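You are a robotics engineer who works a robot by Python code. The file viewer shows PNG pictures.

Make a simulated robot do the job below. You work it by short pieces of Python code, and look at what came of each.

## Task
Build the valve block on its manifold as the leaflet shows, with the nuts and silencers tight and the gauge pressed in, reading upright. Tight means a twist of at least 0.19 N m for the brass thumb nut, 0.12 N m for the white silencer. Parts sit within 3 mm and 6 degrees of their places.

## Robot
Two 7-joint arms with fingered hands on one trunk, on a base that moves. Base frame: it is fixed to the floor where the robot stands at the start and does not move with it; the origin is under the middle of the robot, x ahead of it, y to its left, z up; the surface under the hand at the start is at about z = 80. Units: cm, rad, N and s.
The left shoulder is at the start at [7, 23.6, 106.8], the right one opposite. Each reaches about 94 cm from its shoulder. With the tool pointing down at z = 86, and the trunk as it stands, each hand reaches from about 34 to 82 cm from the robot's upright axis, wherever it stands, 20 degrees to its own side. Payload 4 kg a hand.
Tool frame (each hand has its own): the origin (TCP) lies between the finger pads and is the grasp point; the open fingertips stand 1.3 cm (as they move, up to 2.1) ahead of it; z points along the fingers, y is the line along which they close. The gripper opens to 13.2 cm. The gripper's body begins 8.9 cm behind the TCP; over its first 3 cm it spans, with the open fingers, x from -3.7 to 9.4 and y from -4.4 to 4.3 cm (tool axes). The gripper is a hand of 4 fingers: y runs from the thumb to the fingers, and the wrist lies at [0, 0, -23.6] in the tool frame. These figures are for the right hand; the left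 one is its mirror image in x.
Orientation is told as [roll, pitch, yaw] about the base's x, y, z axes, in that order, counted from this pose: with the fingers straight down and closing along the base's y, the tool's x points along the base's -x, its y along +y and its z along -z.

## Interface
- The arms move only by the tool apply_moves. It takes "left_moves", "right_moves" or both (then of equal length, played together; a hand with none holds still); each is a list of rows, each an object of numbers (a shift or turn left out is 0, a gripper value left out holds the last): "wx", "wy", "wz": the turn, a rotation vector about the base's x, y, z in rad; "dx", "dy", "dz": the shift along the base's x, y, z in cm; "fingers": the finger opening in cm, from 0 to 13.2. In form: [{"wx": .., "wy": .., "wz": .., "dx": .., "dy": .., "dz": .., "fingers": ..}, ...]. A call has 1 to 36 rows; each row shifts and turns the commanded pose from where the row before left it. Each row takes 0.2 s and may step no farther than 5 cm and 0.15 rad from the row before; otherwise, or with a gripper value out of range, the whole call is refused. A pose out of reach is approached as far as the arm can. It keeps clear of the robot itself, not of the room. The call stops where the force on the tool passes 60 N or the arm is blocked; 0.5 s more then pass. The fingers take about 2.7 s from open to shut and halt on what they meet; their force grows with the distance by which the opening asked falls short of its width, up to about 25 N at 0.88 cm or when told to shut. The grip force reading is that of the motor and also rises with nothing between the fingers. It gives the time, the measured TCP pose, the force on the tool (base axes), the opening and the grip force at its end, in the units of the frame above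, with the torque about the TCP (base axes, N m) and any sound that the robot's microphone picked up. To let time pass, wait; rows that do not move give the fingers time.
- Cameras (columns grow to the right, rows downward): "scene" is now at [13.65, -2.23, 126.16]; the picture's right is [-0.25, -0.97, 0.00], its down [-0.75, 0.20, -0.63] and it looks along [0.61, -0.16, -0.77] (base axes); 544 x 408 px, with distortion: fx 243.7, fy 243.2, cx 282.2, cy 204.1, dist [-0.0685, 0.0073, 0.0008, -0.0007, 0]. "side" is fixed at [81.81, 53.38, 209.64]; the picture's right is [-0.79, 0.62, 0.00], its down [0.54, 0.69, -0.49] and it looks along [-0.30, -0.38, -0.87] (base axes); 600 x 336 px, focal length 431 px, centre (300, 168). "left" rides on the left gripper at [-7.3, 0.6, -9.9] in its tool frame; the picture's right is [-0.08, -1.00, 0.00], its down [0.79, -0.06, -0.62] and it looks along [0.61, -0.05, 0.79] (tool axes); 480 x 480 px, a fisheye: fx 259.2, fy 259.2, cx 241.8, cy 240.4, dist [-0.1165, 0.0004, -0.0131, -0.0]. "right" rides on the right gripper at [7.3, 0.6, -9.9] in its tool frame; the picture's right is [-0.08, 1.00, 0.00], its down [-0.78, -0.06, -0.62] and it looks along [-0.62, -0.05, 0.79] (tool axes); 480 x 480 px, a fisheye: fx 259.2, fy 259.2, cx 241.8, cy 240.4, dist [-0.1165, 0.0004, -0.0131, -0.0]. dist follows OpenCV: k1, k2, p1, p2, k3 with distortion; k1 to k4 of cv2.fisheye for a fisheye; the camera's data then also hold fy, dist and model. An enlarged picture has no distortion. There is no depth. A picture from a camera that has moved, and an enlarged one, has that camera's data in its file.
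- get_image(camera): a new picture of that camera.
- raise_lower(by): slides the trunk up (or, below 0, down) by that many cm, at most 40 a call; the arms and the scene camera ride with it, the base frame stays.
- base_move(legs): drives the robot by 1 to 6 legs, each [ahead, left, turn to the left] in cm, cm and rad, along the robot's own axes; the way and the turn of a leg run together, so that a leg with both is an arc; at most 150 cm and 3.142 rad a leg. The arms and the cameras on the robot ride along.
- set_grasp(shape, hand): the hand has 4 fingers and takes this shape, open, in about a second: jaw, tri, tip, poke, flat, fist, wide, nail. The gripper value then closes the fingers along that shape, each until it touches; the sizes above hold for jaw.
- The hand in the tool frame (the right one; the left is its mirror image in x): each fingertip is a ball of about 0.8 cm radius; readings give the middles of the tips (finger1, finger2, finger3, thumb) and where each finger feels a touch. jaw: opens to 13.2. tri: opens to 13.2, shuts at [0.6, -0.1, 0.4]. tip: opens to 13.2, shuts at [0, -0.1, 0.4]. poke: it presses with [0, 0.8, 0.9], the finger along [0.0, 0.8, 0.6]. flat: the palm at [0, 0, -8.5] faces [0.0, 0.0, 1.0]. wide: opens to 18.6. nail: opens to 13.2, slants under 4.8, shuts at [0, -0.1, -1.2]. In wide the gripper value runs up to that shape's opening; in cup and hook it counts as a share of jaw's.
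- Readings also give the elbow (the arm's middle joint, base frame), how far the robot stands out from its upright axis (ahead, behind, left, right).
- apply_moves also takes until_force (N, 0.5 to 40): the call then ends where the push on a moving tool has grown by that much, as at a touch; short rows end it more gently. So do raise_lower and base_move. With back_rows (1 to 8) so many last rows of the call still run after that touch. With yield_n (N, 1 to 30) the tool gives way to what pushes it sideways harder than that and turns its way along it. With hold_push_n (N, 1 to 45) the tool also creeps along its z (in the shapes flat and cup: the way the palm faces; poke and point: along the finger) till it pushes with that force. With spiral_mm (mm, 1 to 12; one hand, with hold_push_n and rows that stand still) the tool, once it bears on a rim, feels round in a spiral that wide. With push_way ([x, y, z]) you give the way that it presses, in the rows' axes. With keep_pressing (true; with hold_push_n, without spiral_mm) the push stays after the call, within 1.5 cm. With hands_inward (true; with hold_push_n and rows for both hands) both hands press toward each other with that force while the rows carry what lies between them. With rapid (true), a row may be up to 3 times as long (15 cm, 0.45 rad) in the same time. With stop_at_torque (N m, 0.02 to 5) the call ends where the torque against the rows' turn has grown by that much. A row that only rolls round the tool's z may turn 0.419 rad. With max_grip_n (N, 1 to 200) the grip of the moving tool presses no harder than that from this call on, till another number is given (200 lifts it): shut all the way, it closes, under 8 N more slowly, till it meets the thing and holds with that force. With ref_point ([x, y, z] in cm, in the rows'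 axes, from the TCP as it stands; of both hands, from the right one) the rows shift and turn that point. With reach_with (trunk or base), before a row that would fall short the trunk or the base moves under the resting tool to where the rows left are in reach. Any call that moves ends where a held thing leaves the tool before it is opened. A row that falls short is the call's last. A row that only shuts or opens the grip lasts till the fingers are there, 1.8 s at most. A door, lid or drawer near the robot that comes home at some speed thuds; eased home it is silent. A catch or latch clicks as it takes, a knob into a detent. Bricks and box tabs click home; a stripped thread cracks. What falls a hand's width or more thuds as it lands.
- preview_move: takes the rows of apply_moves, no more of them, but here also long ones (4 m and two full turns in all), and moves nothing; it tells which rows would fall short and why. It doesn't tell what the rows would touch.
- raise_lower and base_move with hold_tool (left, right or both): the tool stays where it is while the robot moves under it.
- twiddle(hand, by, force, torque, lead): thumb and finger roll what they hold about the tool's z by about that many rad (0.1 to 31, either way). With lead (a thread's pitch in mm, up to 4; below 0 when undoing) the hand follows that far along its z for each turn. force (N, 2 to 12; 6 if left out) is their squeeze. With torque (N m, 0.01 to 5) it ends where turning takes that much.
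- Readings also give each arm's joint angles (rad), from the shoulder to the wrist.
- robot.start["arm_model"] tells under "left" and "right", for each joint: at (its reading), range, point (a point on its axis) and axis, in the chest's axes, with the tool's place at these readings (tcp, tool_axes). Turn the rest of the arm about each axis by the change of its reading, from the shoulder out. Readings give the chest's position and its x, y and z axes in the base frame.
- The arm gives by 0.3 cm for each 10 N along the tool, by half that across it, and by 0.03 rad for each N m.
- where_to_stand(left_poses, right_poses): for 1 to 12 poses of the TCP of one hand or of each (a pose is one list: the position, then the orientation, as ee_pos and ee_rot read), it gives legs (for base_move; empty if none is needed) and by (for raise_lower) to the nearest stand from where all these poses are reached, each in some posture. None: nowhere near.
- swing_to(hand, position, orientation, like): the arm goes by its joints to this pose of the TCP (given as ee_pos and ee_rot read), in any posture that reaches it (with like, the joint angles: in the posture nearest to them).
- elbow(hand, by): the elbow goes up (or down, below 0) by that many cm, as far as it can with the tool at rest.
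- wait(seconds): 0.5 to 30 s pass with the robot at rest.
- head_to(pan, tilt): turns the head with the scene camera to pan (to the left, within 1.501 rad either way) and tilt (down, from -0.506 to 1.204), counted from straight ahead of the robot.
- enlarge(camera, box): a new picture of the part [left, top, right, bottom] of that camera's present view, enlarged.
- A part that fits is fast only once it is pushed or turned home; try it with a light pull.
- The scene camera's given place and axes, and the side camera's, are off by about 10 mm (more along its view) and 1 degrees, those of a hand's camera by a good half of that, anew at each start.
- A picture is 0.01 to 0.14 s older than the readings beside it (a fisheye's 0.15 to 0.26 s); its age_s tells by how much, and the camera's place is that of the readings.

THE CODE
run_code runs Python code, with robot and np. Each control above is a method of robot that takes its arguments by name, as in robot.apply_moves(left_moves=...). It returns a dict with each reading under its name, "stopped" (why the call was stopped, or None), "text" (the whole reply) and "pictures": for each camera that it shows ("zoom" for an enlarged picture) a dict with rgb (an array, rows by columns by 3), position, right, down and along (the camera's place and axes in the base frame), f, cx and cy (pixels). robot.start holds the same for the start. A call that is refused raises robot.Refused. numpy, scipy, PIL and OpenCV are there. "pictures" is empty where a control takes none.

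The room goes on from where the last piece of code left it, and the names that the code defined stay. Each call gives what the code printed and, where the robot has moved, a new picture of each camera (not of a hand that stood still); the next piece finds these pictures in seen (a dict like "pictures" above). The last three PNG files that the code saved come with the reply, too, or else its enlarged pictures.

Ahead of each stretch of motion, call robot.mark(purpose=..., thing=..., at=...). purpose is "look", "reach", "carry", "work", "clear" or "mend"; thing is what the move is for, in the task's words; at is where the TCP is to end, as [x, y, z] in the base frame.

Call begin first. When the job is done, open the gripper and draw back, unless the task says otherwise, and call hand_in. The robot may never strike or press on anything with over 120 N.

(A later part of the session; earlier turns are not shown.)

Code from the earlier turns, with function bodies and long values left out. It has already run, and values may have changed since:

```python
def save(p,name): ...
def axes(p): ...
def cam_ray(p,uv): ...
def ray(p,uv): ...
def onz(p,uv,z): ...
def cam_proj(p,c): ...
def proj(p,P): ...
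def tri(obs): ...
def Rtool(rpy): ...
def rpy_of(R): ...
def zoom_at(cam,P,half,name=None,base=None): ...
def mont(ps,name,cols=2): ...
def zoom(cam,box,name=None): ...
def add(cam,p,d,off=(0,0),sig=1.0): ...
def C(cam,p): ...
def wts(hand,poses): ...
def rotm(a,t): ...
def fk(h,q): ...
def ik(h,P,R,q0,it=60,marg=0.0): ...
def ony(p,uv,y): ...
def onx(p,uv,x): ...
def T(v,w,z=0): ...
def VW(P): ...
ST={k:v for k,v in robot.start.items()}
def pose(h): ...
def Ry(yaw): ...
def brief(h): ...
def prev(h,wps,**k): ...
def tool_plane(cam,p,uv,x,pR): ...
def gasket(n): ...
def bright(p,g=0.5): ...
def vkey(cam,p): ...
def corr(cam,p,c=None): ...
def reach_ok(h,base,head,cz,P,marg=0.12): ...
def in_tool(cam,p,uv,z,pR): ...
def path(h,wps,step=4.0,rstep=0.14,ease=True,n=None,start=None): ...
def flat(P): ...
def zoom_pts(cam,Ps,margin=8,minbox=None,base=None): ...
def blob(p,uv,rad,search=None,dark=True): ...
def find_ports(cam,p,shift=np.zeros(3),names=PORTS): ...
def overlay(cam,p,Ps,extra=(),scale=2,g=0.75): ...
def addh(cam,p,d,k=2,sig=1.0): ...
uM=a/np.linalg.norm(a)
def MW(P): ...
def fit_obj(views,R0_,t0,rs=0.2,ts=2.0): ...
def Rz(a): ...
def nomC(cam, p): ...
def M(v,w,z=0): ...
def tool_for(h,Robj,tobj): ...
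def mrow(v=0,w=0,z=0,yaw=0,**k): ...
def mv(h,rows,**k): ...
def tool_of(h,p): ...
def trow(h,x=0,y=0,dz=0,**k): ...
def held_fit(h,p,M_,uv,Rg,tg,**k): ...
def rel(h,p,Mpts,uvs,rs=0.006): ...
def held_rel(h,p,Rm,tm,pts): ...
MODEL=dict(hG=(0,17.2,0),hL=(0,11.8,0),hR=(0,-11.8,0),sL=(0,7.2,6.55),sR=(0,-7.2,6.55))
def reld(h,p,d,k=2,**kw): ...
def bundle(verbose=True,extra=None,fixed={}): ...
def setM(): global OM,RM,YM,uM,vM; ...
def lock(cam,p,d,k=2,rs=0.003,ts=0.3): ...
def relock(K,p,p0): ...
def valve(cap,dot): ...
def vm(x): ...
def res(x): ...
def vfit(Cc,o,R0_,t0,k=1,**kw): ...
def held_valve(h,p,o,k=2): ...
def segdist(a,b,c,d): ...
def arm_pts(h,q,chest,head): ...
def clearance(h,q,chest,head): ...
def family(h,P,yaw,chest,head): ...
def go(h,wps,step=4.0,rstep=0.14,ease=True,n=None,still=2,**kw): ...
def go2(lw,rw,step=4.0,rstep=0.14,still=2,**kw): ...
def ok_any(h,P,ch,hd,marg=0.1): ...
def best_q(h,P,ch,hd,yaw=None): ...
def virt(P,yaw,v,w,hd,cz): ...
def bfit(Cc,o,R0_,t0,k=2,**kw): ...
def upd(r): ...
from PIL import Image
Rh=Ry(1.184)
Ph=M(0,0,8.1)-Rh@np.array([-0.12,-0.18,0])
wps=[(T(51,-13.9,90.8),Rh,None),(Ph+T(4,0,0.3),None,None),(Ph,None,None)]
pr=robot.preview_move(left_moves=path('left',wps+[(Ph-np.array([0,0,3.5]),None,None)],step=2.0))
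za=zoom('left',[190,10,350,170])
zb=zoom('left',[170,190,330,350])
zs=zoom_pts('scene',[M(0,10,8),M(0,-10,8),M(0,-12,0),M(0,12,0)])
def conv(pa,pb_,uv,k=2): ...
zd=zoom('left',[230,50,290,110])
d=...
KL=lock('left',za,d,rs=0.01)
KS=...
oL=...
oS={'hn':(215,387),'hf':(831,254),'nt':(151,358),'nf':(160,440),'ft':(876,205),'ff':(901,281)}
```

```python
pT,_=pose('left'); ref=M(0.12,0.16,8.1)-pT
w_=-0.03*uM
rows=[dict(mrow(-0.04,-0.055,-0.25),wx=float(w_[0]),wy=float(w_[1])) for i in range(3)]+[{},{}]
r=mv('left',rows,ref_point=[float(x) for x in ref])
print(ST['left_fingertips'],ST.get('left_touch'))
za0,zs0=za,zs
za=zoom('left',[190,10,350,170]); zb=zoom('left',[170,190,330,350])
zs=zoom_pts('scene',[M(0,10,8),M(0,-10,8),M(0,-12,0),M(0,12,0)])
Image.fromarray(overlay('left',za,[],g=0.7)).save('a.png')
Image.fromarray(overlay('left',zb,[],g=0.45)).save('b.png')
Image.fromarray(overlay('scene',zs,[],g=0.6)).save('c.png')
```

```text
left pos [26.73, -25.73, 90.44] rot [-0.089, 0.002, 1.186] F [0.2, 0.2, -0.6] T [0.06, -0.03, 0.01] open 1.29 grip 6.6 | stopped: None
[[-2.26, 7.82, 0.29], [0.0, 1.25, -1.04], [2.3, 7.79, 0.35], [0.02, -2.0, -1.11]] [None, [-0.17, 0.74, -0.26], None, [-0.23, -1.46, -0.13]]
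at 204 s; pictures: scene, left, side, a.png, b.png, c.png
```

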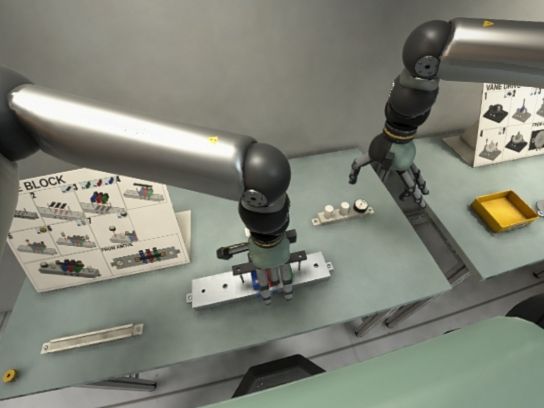

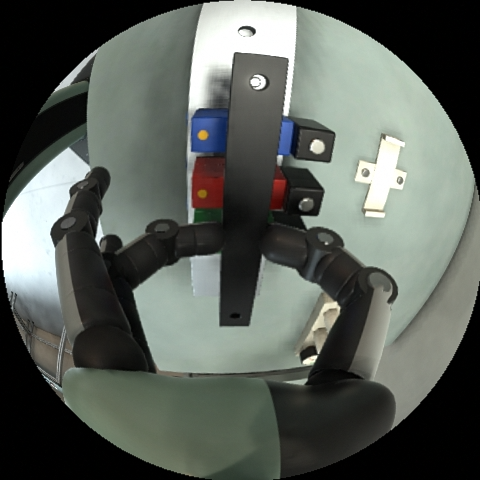

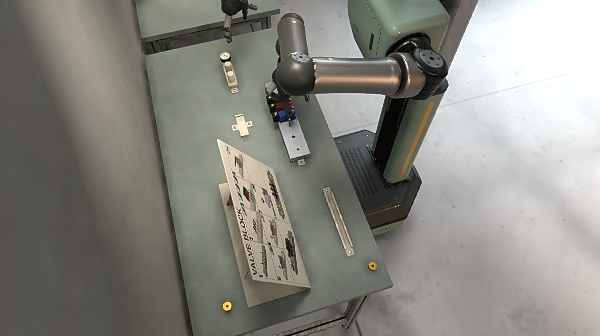

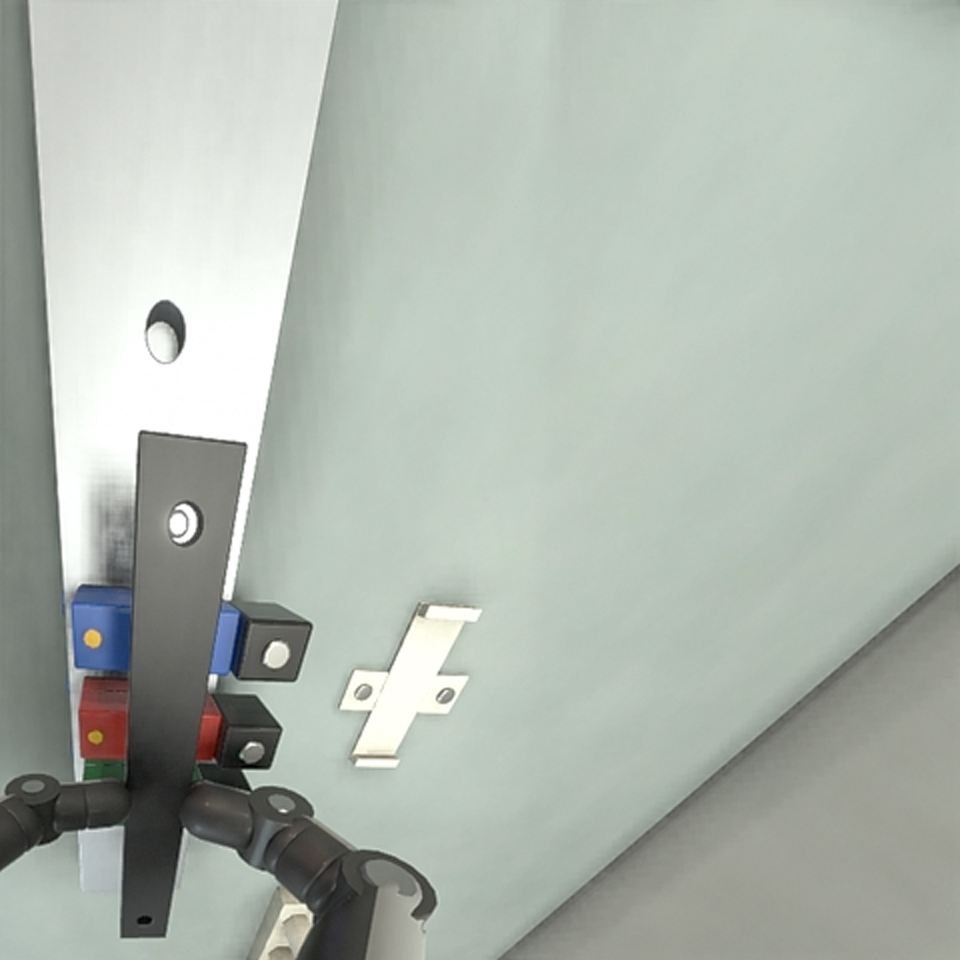

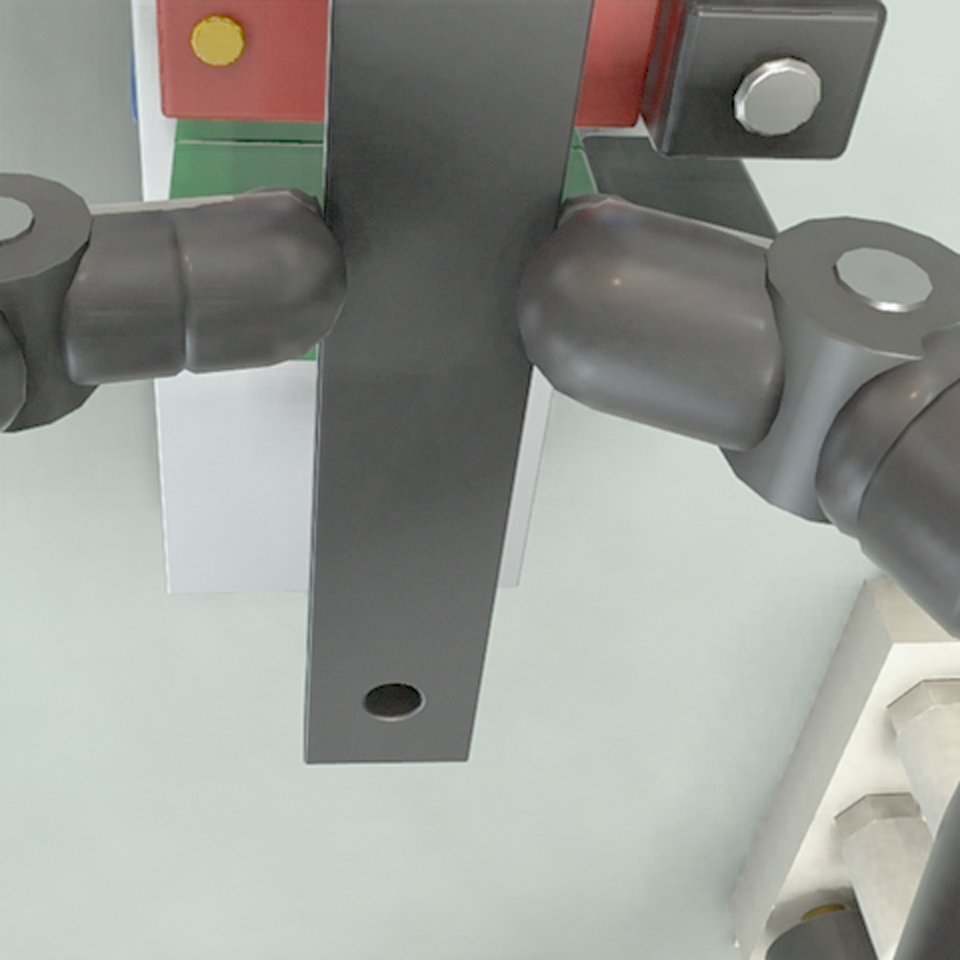

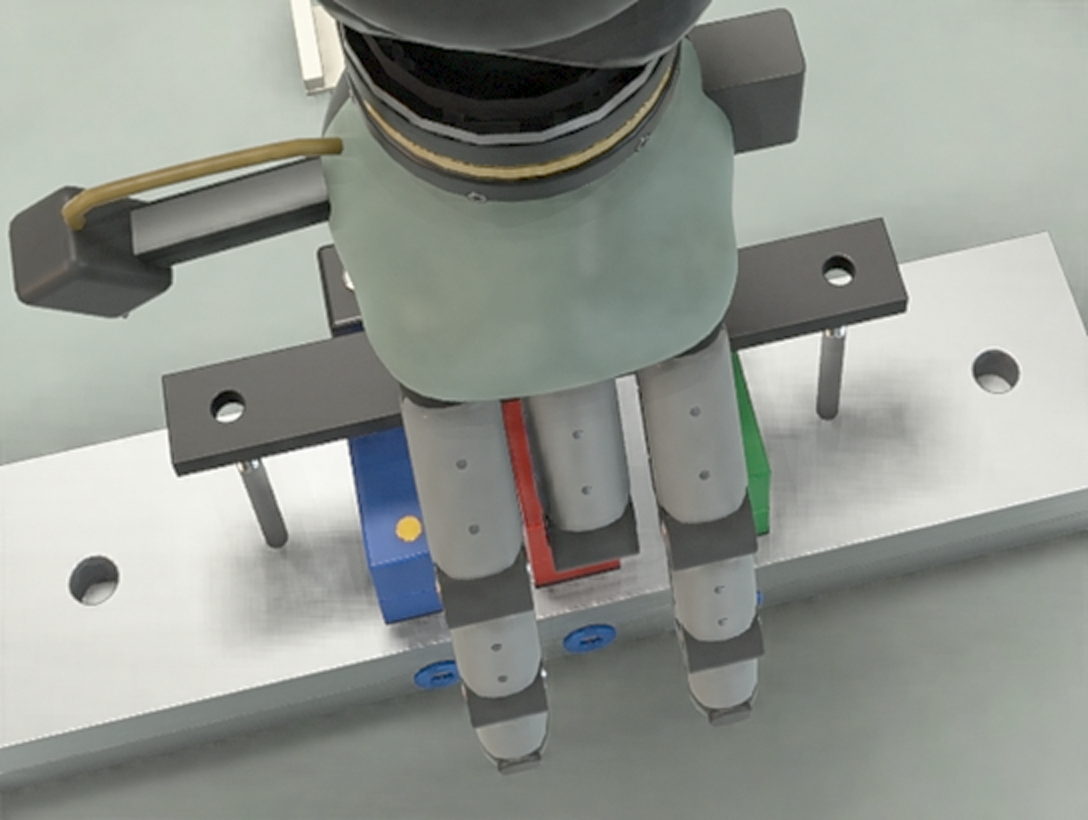

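```python
d={'hL':(165,332),(-2.22,3.8,3.96):(92,637),(4.11,3.8,5.0):(277,655),(-2.22,0,3.96):conv(zb,za,(218,40)),(4.11,0,5.0):conv(zb,za,(777,96)),'cNR':conv(zb,za,(168,593)),'cFR':conv(zb,za,(519,586)),'sL':(178,523)}
KL=lock('left',za,d,rs=0.01)
KS=lock('scene',zs,{'hL':(93,580),'hR':(996,371),'cFR':(1047,233),(0,7.2,0):(276,539),(0,-7.2,0):(827,411),(-2.22,3.8,3.96):(409,528)})
oS={'hn':(227,406),'hf':(838,270),'nt':(162,376),'nf':(174,461),'ft':(883,218),'ff':(907,298)}
for n in oL:
    P=tri([(KL,np.array(oL[n])/2),(KS,np.array(oS[n])/2)]); print(n,P[0])
```

```text
left lock rms 0.22 [-0.    -0.003 -0.     0.164 -0.13   0.089]
scene lock rms 0.47 [-0.001 -0.002  0.     0.01   0.043 -0.022]
hn [-0.067  7.22   7.984]
hf [-0.018 -7.164  7.85 ]
nf [-1.111  8.531  8.04 ]
nt [1.04  8.581 7.928]
ff [-1.082 -8.532  7.806]
ft [ 1.065 -8.591  7.805]
at 204 s; pictures: none, as the robot has not moved
```

```python
rows=[mrow(0.05,-0.02,-0.2)]+[mrow(0,0,-0.2)]*7+[{}]
r=mv('left',rows,until_force=3)
print(ST['left_fingertips'],ST.get('left_touch'),MW(pose('left')[0]))
zs=zoom_pts('scene',[M(0,10,8),M(0,-10,8),M(0,-12,0),M(0,12,0)])
Image.fromarray(overlay('scene',zs,[],g=0.6)).save('c.png')
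```

```text
left pos [26.92, -25.9, 88.72] rot [-0.089, 0.002, 1.184] F [0.7, -1.1, -0.5] T [0.02, -0.01, -0.03] open 1.3 grip 7.2 | stopped: None
[[-2.26, 7.82, 0.29], [-0.01, 1.36, -0.94], [2.3, 7.79, 0.35], [-0.04, -1.96, -1.2]] [None, [-0.18, 0.9, -0.32], None, [-0.22, -1.3, -0.31]] [-0.143 -0.206  5.823]
at 206 s; pictures: scene, left, side, c.png
```

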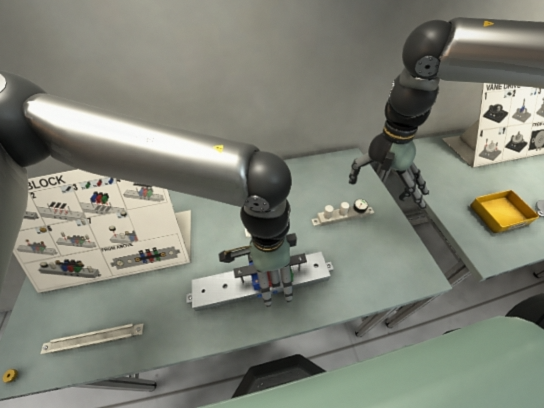

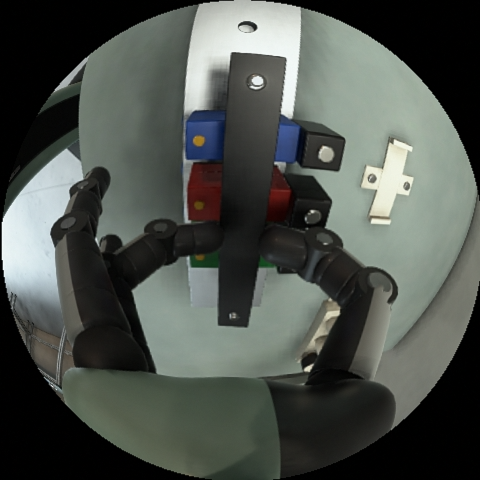

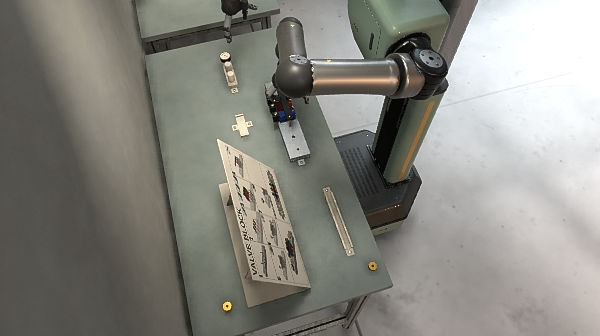

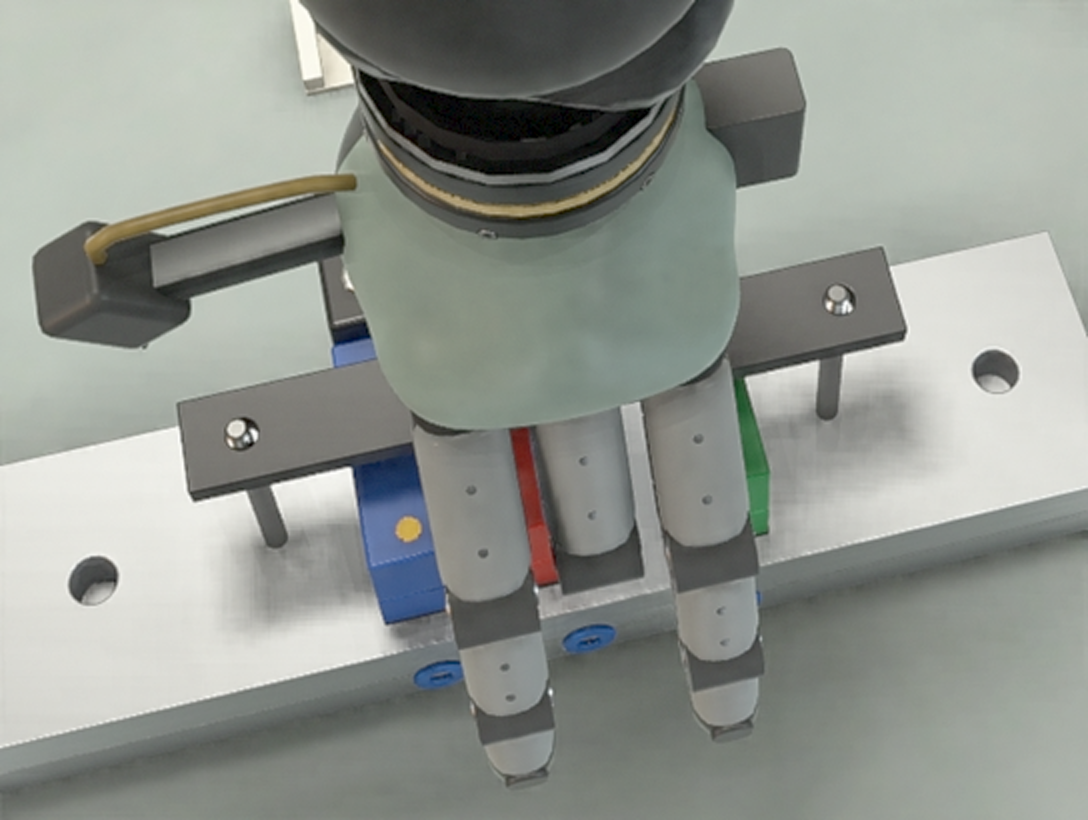

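```python
rows=[mrow(-0.03,0.05,-0.25)]+[mrow(0,0,-0.25)]*3+[mrow(0,0,-0.15)]*2+[{}]
r=mv('left',rows,until_force=2.5)
print(ST['left_fingertips'],ST.get('left_touch'),MW(pose('left')[0]))
robot.mark(purpose='clear',thing='clamp bar',at=[float(x) for x in M(0,0,9)])
r=mv('left',[dict(fingers=2.8),{}])
print(ST['left_fingertips'],ST.get('left_touch'),MW(pose('left')[0]))
zs=zoom_pts('scene',[M(0,10,8),M(0,-10,8),M(0,-12,0),M(0,12,0)])
Image.fromarray(overlay('scene',zs,[],g=0.6)).save('c.png')
```

```text
left pos [26.8, -25.84, 87.39] rot [-0.088, 0.002, 1.186] F [-0.1, -0.7, 0.0] T [-0.02, 0.04, 0.02] open 1.34 grip 6.9 | stopped: None
[[-2.26, 7.82, 0.29], [-0.01, 1.36, -0.94], [2.3, 7.79, 0.35], [-0.04, -1.96, -1.2]] [None, [-0.1, 0.98, -0.27], None, [-0.12, -1.35, -0.32]] [-0.276 -0.194  4.493]
left pos [26.8, -25.83, 87.42] rot [-0.088, 0.002, 1.184] F [0.0, -1.0, -0.2] T [0.02, 0.02, -0.02] open 2.7 grip 0.1 | stopped: None
[[-2.27, 10.22, -1.13], [-0.06, 2.22, -0.97], [2.26, 10.24, -1.12], [-0.02, -2.31, -1.17]] None [-0.28  -0.185  4.523]
at 209 s; pictures: scene, left, side, c.png
```

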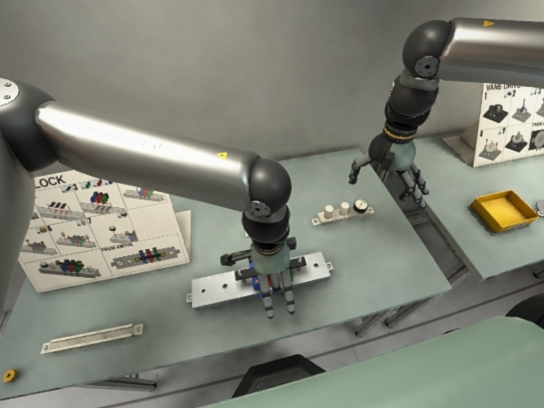

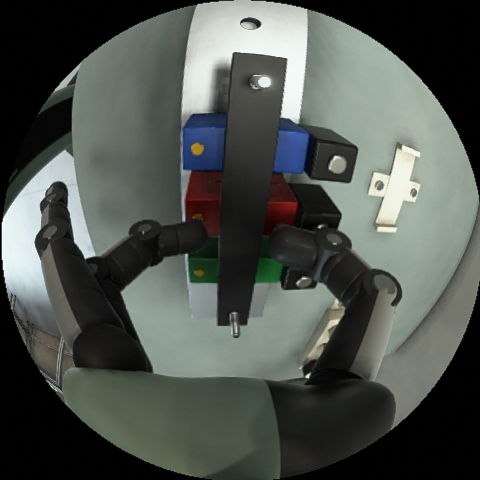

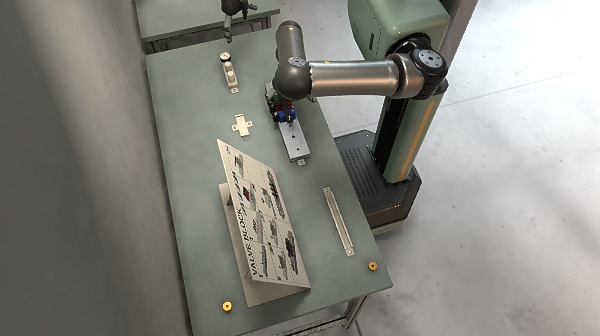

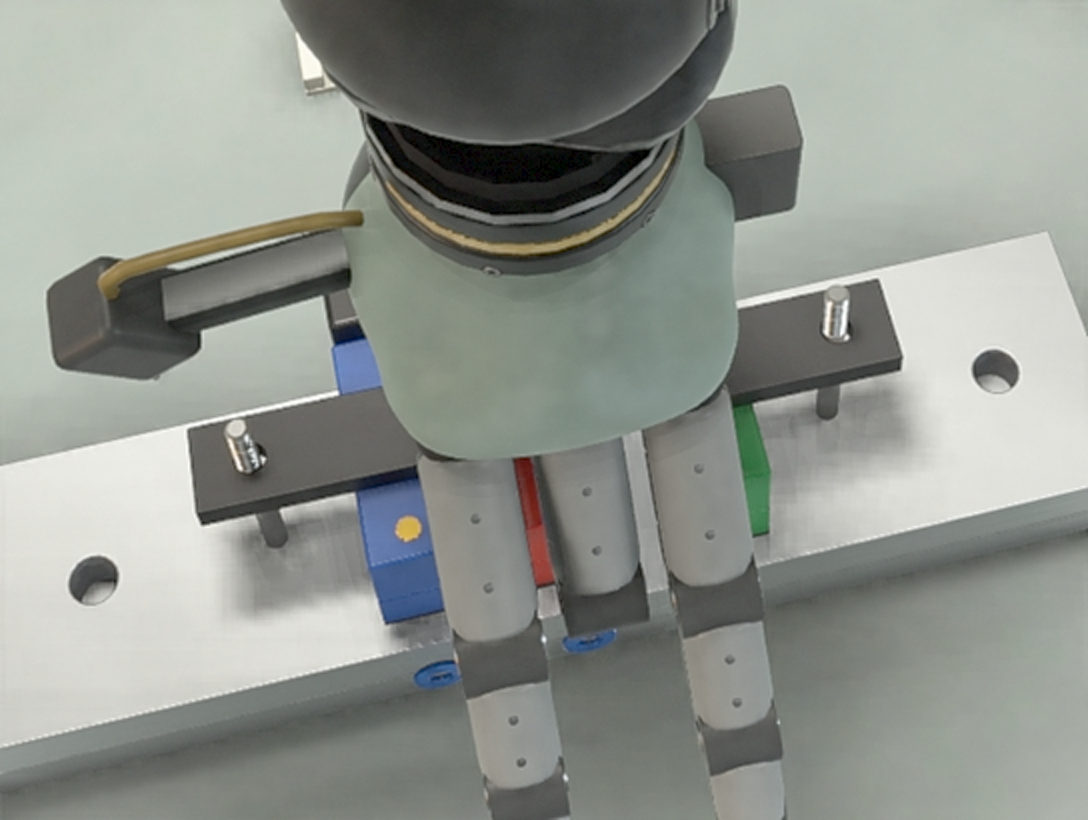

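```python
nA=np.array([40.711,36.0,81.2]); print(VW(nA))
p0,R0=pose('left')
Rn=Ry(1.2)
wps=[(p0+np.array([0,0,5.5]),Rn,3.7),(T(33,0,95),None,None),(T(26,42,90),None,None),(np.array([nA[0],nA[1],85.0]),None,None),(np.array([nA[0],nA[1],79.8]),None,None)]
print(robot.preview_move(left_moves=path('left',wps,step=4))['text'])
for yaw in (1.2,0.7,1.7):
    print(yaw,robot.preview_move(left_moves=path('left',[(M(0,-7.2,9),Ry(yaw),None),(M(0,-7.2,4),None,None)],step=2))['text'])
z1=zoom_pts('scene',[nA],margin=10); z2=zoom_pts('side',[nA],margin=10)
Image.fromarray(overlay('scene',z1,[nA],g=0.8)).save('a.png'); Image.fromarray(overlay('side',z2,[nA],g=0.8)).save('b.png')
```

```text
[24.762 48.376 81.2  ]
left hand would fall short: row 14, 15, 16, 17, 18, 19 (row 14: joint 3, 5 at its end (1 is at the shoulder); short by 1.6 cm and 0.0 rad; another posture of the arm reaches the last pose; with reach_with the robot looks for a place from which the rows are in reach)
left fingertips at the last pose, as now bent (base frame): [[32.0, 41.9, 81.0], [38.6, 36.9, 80.8], [30.3, 37.7, 81.0], [42.9, 35.2, 81.0]]
1.2 every row is in reach
left fingertips at the last pose, as now bent (base frame): [[15.8, -26.6, 88.1], [22.4, -31.6, 87.9], [14.0, -30.9, 88.1], [26.7, -33.3, 88.1]]
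0.7 every row is in reach
left fingertips at the last pose, as now bent (base frame): [[19.6, -23.1, 88.1], [23.1, -30.7, 87.9], [16.1, -26.0, 88.1], [26.0, -34.3, 88.1]]
1.7 every row is in reach
left fingertips at the last pose, as now bent (base frame): [[14.1, -31.5, 88.1], [22.3, -32.7, 87.9], [14.6, -36.0, 88.1], [26.9, -32.1, 88.1]]
at 209 s; pictures: scene, side, a.png, b.png
```

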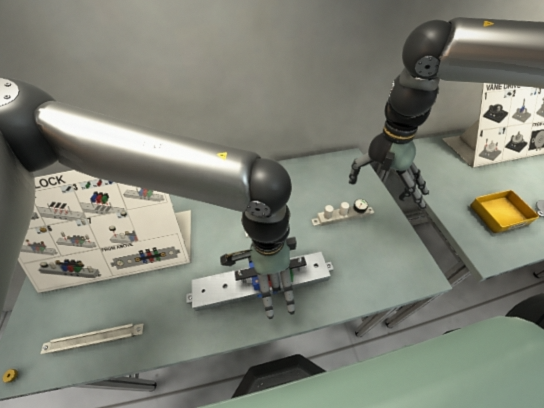

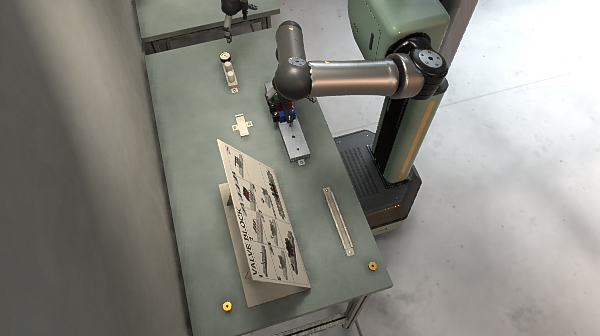

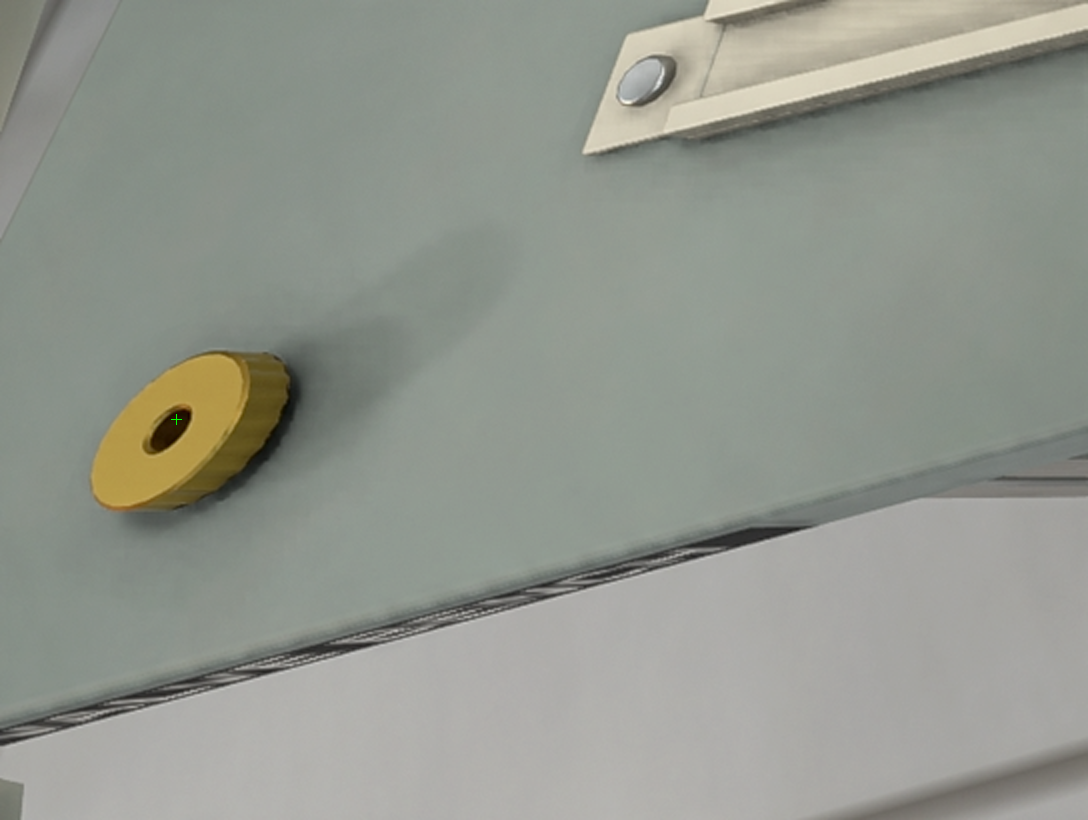

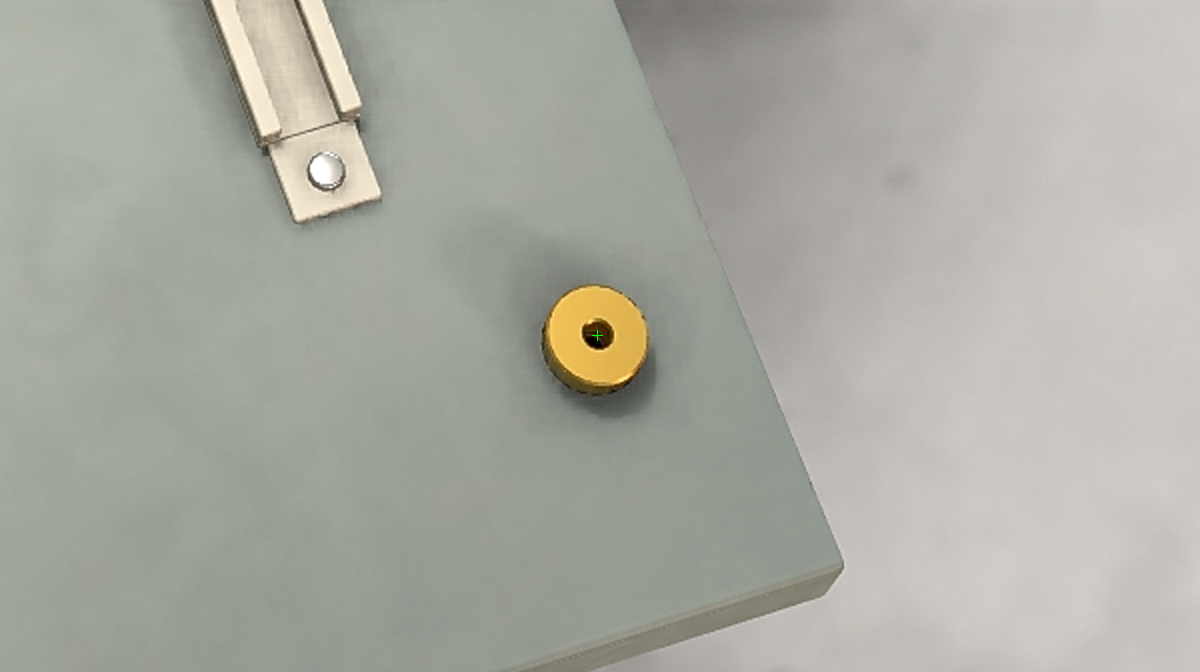

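```python
def pv(h,wps,step=4,**k):
    t=robot.preview_move(**{h+'_moves':path(h,wps,step=step,**k)})['text']; return t.split('\n')[0][:230]
top=[(p0+np.array([0,0,4.5]),Rn,3.7)]
end=[(np.array([nA[0],nA[1],85.0]),None,None),(np.array([nA[0],nA[1],79.8]),None,None)]
for mid in ([T(36,-3,91),T(37,14,88),T(33,34,87)],[T(38,-3,91),T(40,14,89),T(35,34,87)],[T(35,-3,90.5),T(35,14,86),T(31,34,85)]):
    print(pv('left',top+[(m,None,None) for m in mid]+end))
print(ST['chest position'],ST['left_joint angles'])
```

```text
every row is in reach
every row is in reach
every row is in reach
[-6.82, -8.07, 121.96] [1.812, 0.017, -1.899, 2.0, -1.21, 0.002, 0.37]
at 209 s; pictures: scene, side
```

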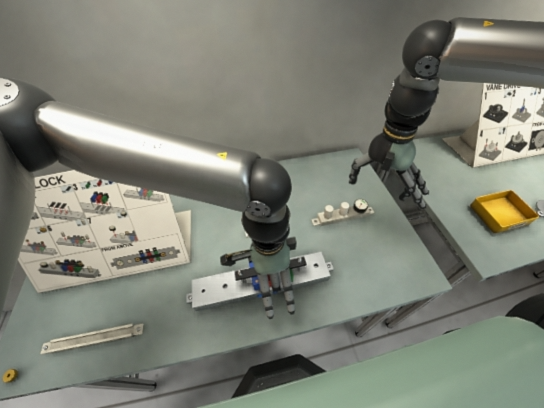

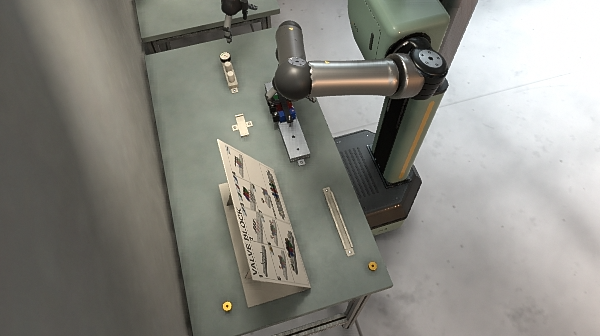

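```python
robot.mark(purpose='reach',thing='brass thumb nut',at=[float(nA[0]),float(nA[1]),79.8])
wps=[(p0+np.array([0,0,2]),None,None),(p0+np.array([0,0,4.5]),Rn,3.7),(T(36,-3,91.7),None,None),(T(37,14,88),None,None),(T(33,34,87),None,None),(np.array([nA[0],nA[1],85.0]),None,None),(np.array([nA[0],nA[1],82.5]),None,None)]
r=go('left',wps,step=4)
print(ST['left_fingertips'])
zn=zoom_pts('left',[nA],margin=45)
Image.fromarray(overlay('left',zn,[nA],g=0.8)).save('a.png')
zs=zoom_pts('scene',[M(0,10,8),M(0,-10,8),M(0,-12,0),M(0,12,0)])
Image.fromarray(overlay('scene',zs,[],g=0.6)).save('c.png')
```

```text
left pos [40.93, 36.22, 82.4] rot [0.002, -0.003, 1.204] F [-0.7, -0.3, -0.7] T [-0.02, -0.01, 0.02] open 3.41 grip 0.1 | stopped: None
[[-2.27, 10.22, -1.13], [-0.01, 2.74, -1.07], [2.3, 10.15, -1.25], [0.01, -2.75, -1.25]]
at 214 s; pictures: scene, left, side, a.png, c.png
```

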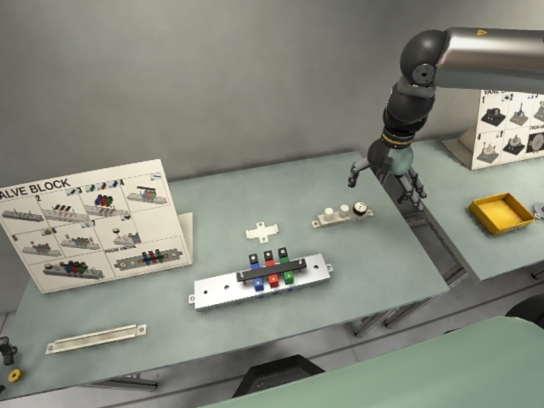

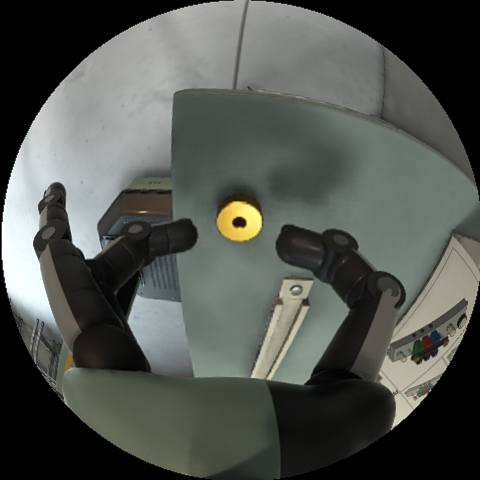

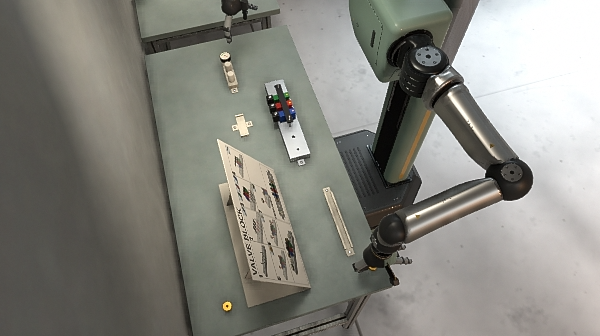

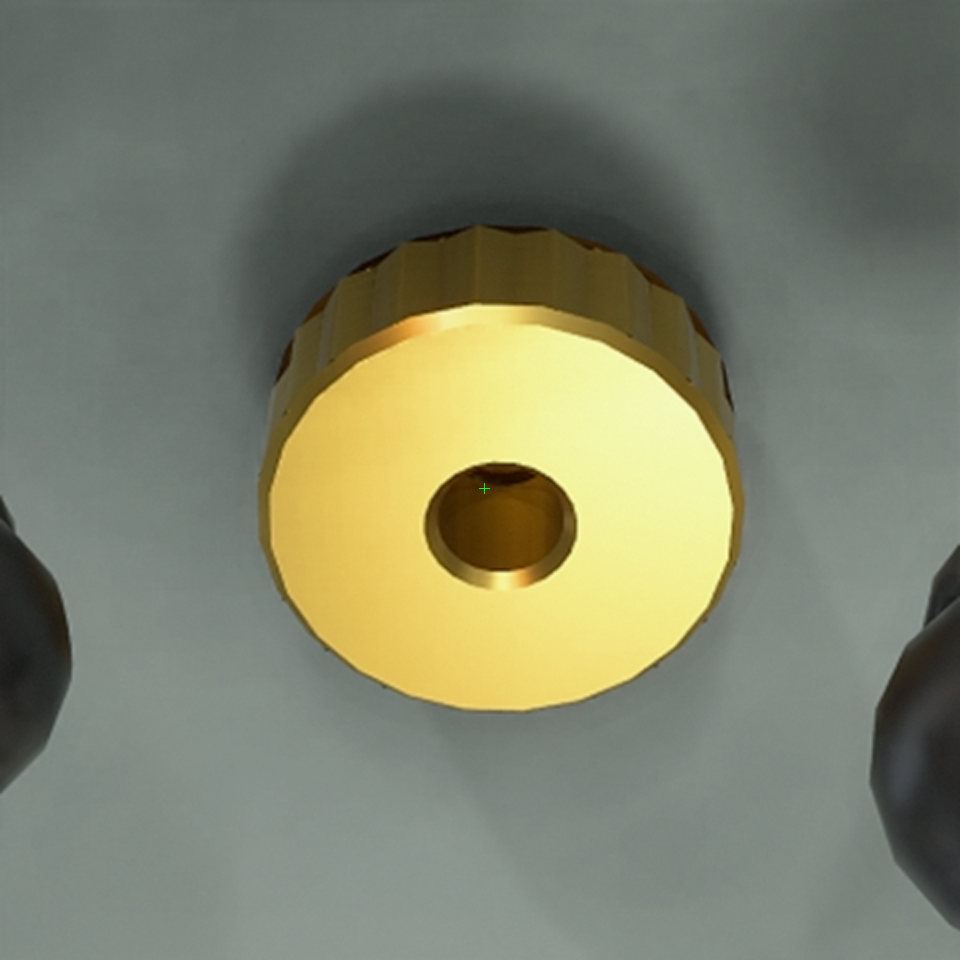

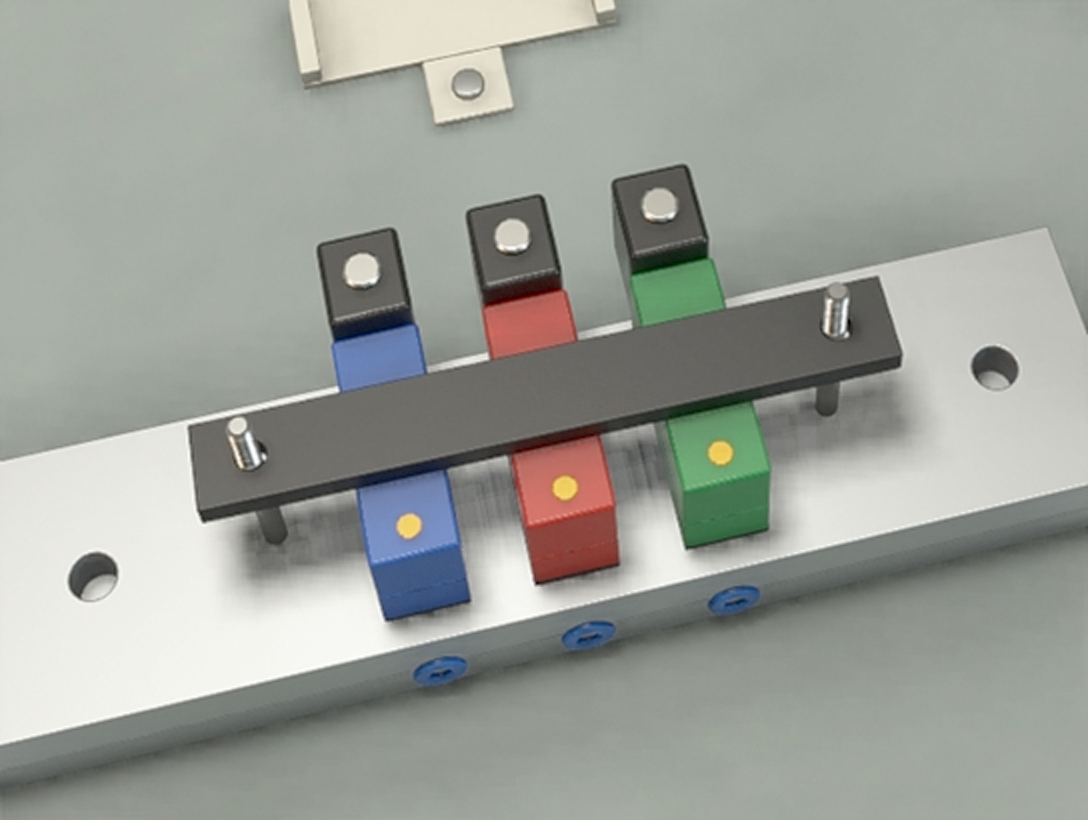

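```python
Cn=C('left',zn); pt,Rt=tool_of('left',zn)
for z in (81.0,81.1,81.2,81.3):
    c=onz(Cn,np.array([501,525])/2,z); a=onz(Cn,np.array([259,510])/2,z-0.05); b=onz(Cn,np.array([744,512])/2,z-0.05)
    n=onz(Cn,np.array([500,303])/2,z-0.07)
    o,dd=ray(Cn,np.array([500,226])/2); s=np.dot((n-o)[:2],dd[:2])/np.dot(dd[:2],dd[:2]); bot=o+s*dd
    print(z,'in tool',Rt.T@(c-pt),'dia',np.linalg.norm(a-b).round(2),'r near',np.linalg.norm((n-c)[:2]).round(2),'bottom z',bot[2].round(2))
print(pt,pose('left')[0])
print(tri([(Cn,np.array([501,525])/2),(C('side',z2),np.array([597,334])/2)]), tri([(Cn,np.array([501,525])/2),(C('scene',z1),np.array([167,429])/2)]))
```

```text
81.0 in tool [ 0.608 -0.113  1.413] dia 2.64 r near 1.33 bottom z 80.08
81.1 in tool [ 0.542 -0.108  1.313] dia 2.62 r near 1.32 bottom z 80.19
81.2 in tool [ 0.475 -0.103  1.212] dia 2.59 r near 1.3 bottom z 80.29
81.3 in tool [ 0.409 -0.098  1.112] dia 2.57 r near 1.29 bottom z 80.4
[40.806 36.236 82.412] [40.93 36.22 82.4 ]
(array([40.81 , 36.008, 81.594]), [np.float64(0.00432190605605813), np.float64(0.004321906056055936)]) (array([40.649, 35.947, 81.385]), [np.float64(0.1371850323685489), np.float64(0.13718503236853888)])
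at 214 s; pictures: none, as the robot has not moved
```

```python
pT,RT=pose('left')
tg=pt+RT@np.array([0.47,-0.1,0])
d=tg-pt
rows=[dict(dx=d[0]*0.6,dy=d[1]*0.6,dz=-0.5),dict(dx=d[0]*0.4,dy=d[1]*0.4,dz=-0.7),dict(dz=-0.7),dict(dz=-0.4)]+[dict(dz=-0.15)]*5
r=mv('left',[{k:float(v) for k,v in q.items()} for q in rows],until_force=3)
print(ST['left_fingertips'],ST.get('left_touch'))
zn2=zoom('left',[180,180,300,300]); Image.fromarray(overlay('left',zn2,[],g=0.8)).save('a.png')
```

```text
left pos [41.23, 35.78, 79.81] rot [0.002, -0.003, 1.204] F [-0.1, -0.4, 0.8] T [0.0, 0.03, -0.01] open 3.7 grip 0.1 | stopped: stopped in row 9 (left hand): the force on the tool changed by as much as was asked; the commanded pose now lies on the row's line, as far along as the tool got
[[-2.27, 10.22, -1.13], [0.01, 2.66, -1.09], [2.3, 10.15, -1.25], [0.0, -2.79, -1.3]] [None, [0.14, 2.27, -0.13], None, None]
at 217 s; pictures: scene, left, side, a.png
```

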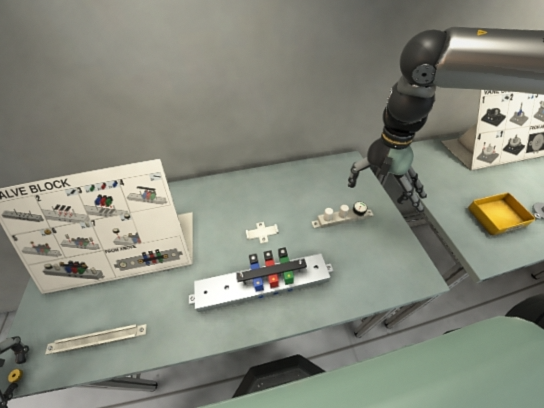

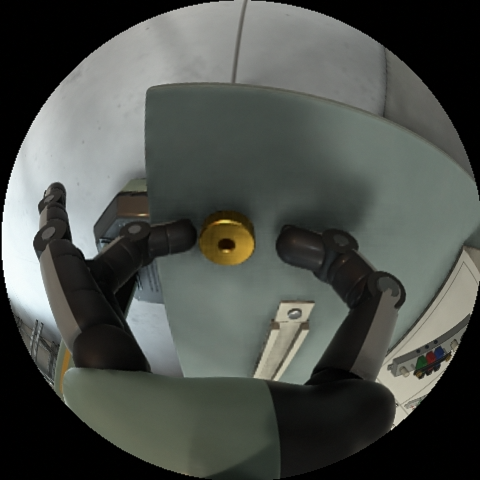

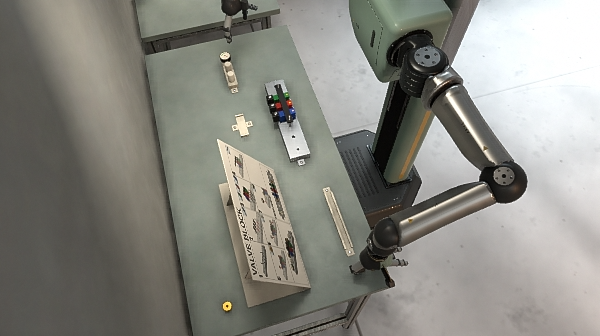

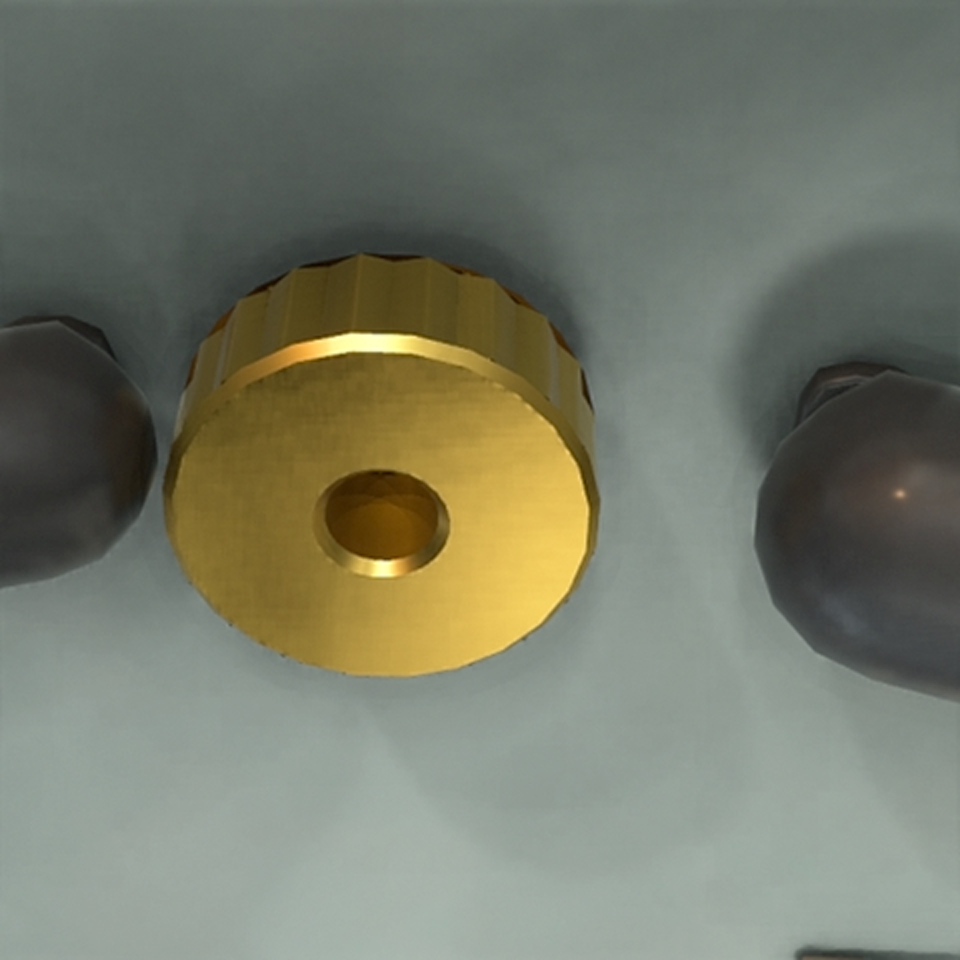

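```python
Cn2=C('left',zn2); pt2,Rt2=tool_of('left',zn2)
print(pt2)
for z in (80.9,81.0,81.1,81.2,81.3):
    c=onz(Cn2,np.array([382,522])/2,z); a=onz(Cn2,np.array([164,500])/2,z-0.05); b=onz(Cn2,np.array([600,505])/2,z-0.05)
    c1=onz(Cn,np.array([501,525])/2,z)
    print(z,c,c1,'in tool',Rt2.T@(c-pt2),'dia',np.linalg.norm(a-b).round(3))
# ball centres in the picture
for t in ST['left_fingertips'][1::2]: print(proj(Cn2,pt2+Rt2@np.array(t))*2)
```

```text
[41.302 35.734 79.679]
80.9 [40.775 35.776 80.9  ] [40.673 35.562 80.9  ] in tool [ 0.15   0.51  -1.219] dia 2.652
81.0 [40.805 35.851 81.   ] [40.693 35.626 81.   ] in tool [ 0.07   0.509 -1.319] dia 2.624
81.1 [40.834 35.926 81.1  ] [40.712 35.69  81.1  ] in tool [-0.01   0.509 -1.419] dia 2.595
81.2 [40.863 36.    81.2  ] [40.731 35.754 81.2  ] in tool [-0.09   0.509 -1.52 ] dia 2.567
81.3 [40.893 36.075 81.3  ] [40.75  35.818 81.3  ] in tool [-0.171  0.509 -1.62 ] dia 2.539
[ 28.885 466.194]
[922.228 548.171]
at 217 s; pictures: none, as the robot has not moved
```

```python
r=mv('left',[trow('left',0,0.4,0.04),dict(fingers=0),{}],max_grip_n=8)
print(ST['left_fingertips'],ST.get('left_touch'))
robot.mark(purpose='carry',thing='brass thumb nut',at=[float(x) for x in M(0,-7.2,6.3)])
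r=mv('left',[dict(dz=0.5),dict(dz=0.8),dict(dz=0.8),{},{}])
print(ST['left_fingertips'],ST.get('left_touch'))
zn3=zoom('left',[180,180,300,300]); Image.fromarray(overlay('left',zn3,[],g=0.8)).save('a.png')
z1=zoom_pts('scene',[pose('left')[0]+np.array([0,0,1])],margin=10); Image.fromarray(overlay('scene',z1,[],g=0.7)).save('b.png')
```

```text
left pos [40.98, 35.43, 79.8] rot [0.002, -0.003, 1.204] F [0.5, -1.0, 0.3] T [0.04, 0.01, 0.02] open 1.51 grip 3.9 | stopped: None
[[-2.33, 9.12, -0.3], [-0.05, 1.3, -1.12], [2.33, 9.11, -0.37], [-0.08, -1.97, -1.33]] [None, [-0.36, 0.69, -1.19], None, [-0.26, -1.23, -1.31]]
left pos [40.94, 35.44, 80.91] rot [0.002, -0.003, 1.203] F [0.2, 0.4, -0.6] T [0.02, 0.0, -0.01] open 0.16 grip 0.1 | stopped: stopped in row 4 (left hand): the held thing left the tool; the commanded pose is now the measured one
[[-2.37, 10.17, -1.22], [0.03, 0.57, -1.12], [2.29, 10.14, -1.15], [0.01, -1.22, -1.17]] None
at 220 s; pictures: scene, left, side, a.png, b.png
```

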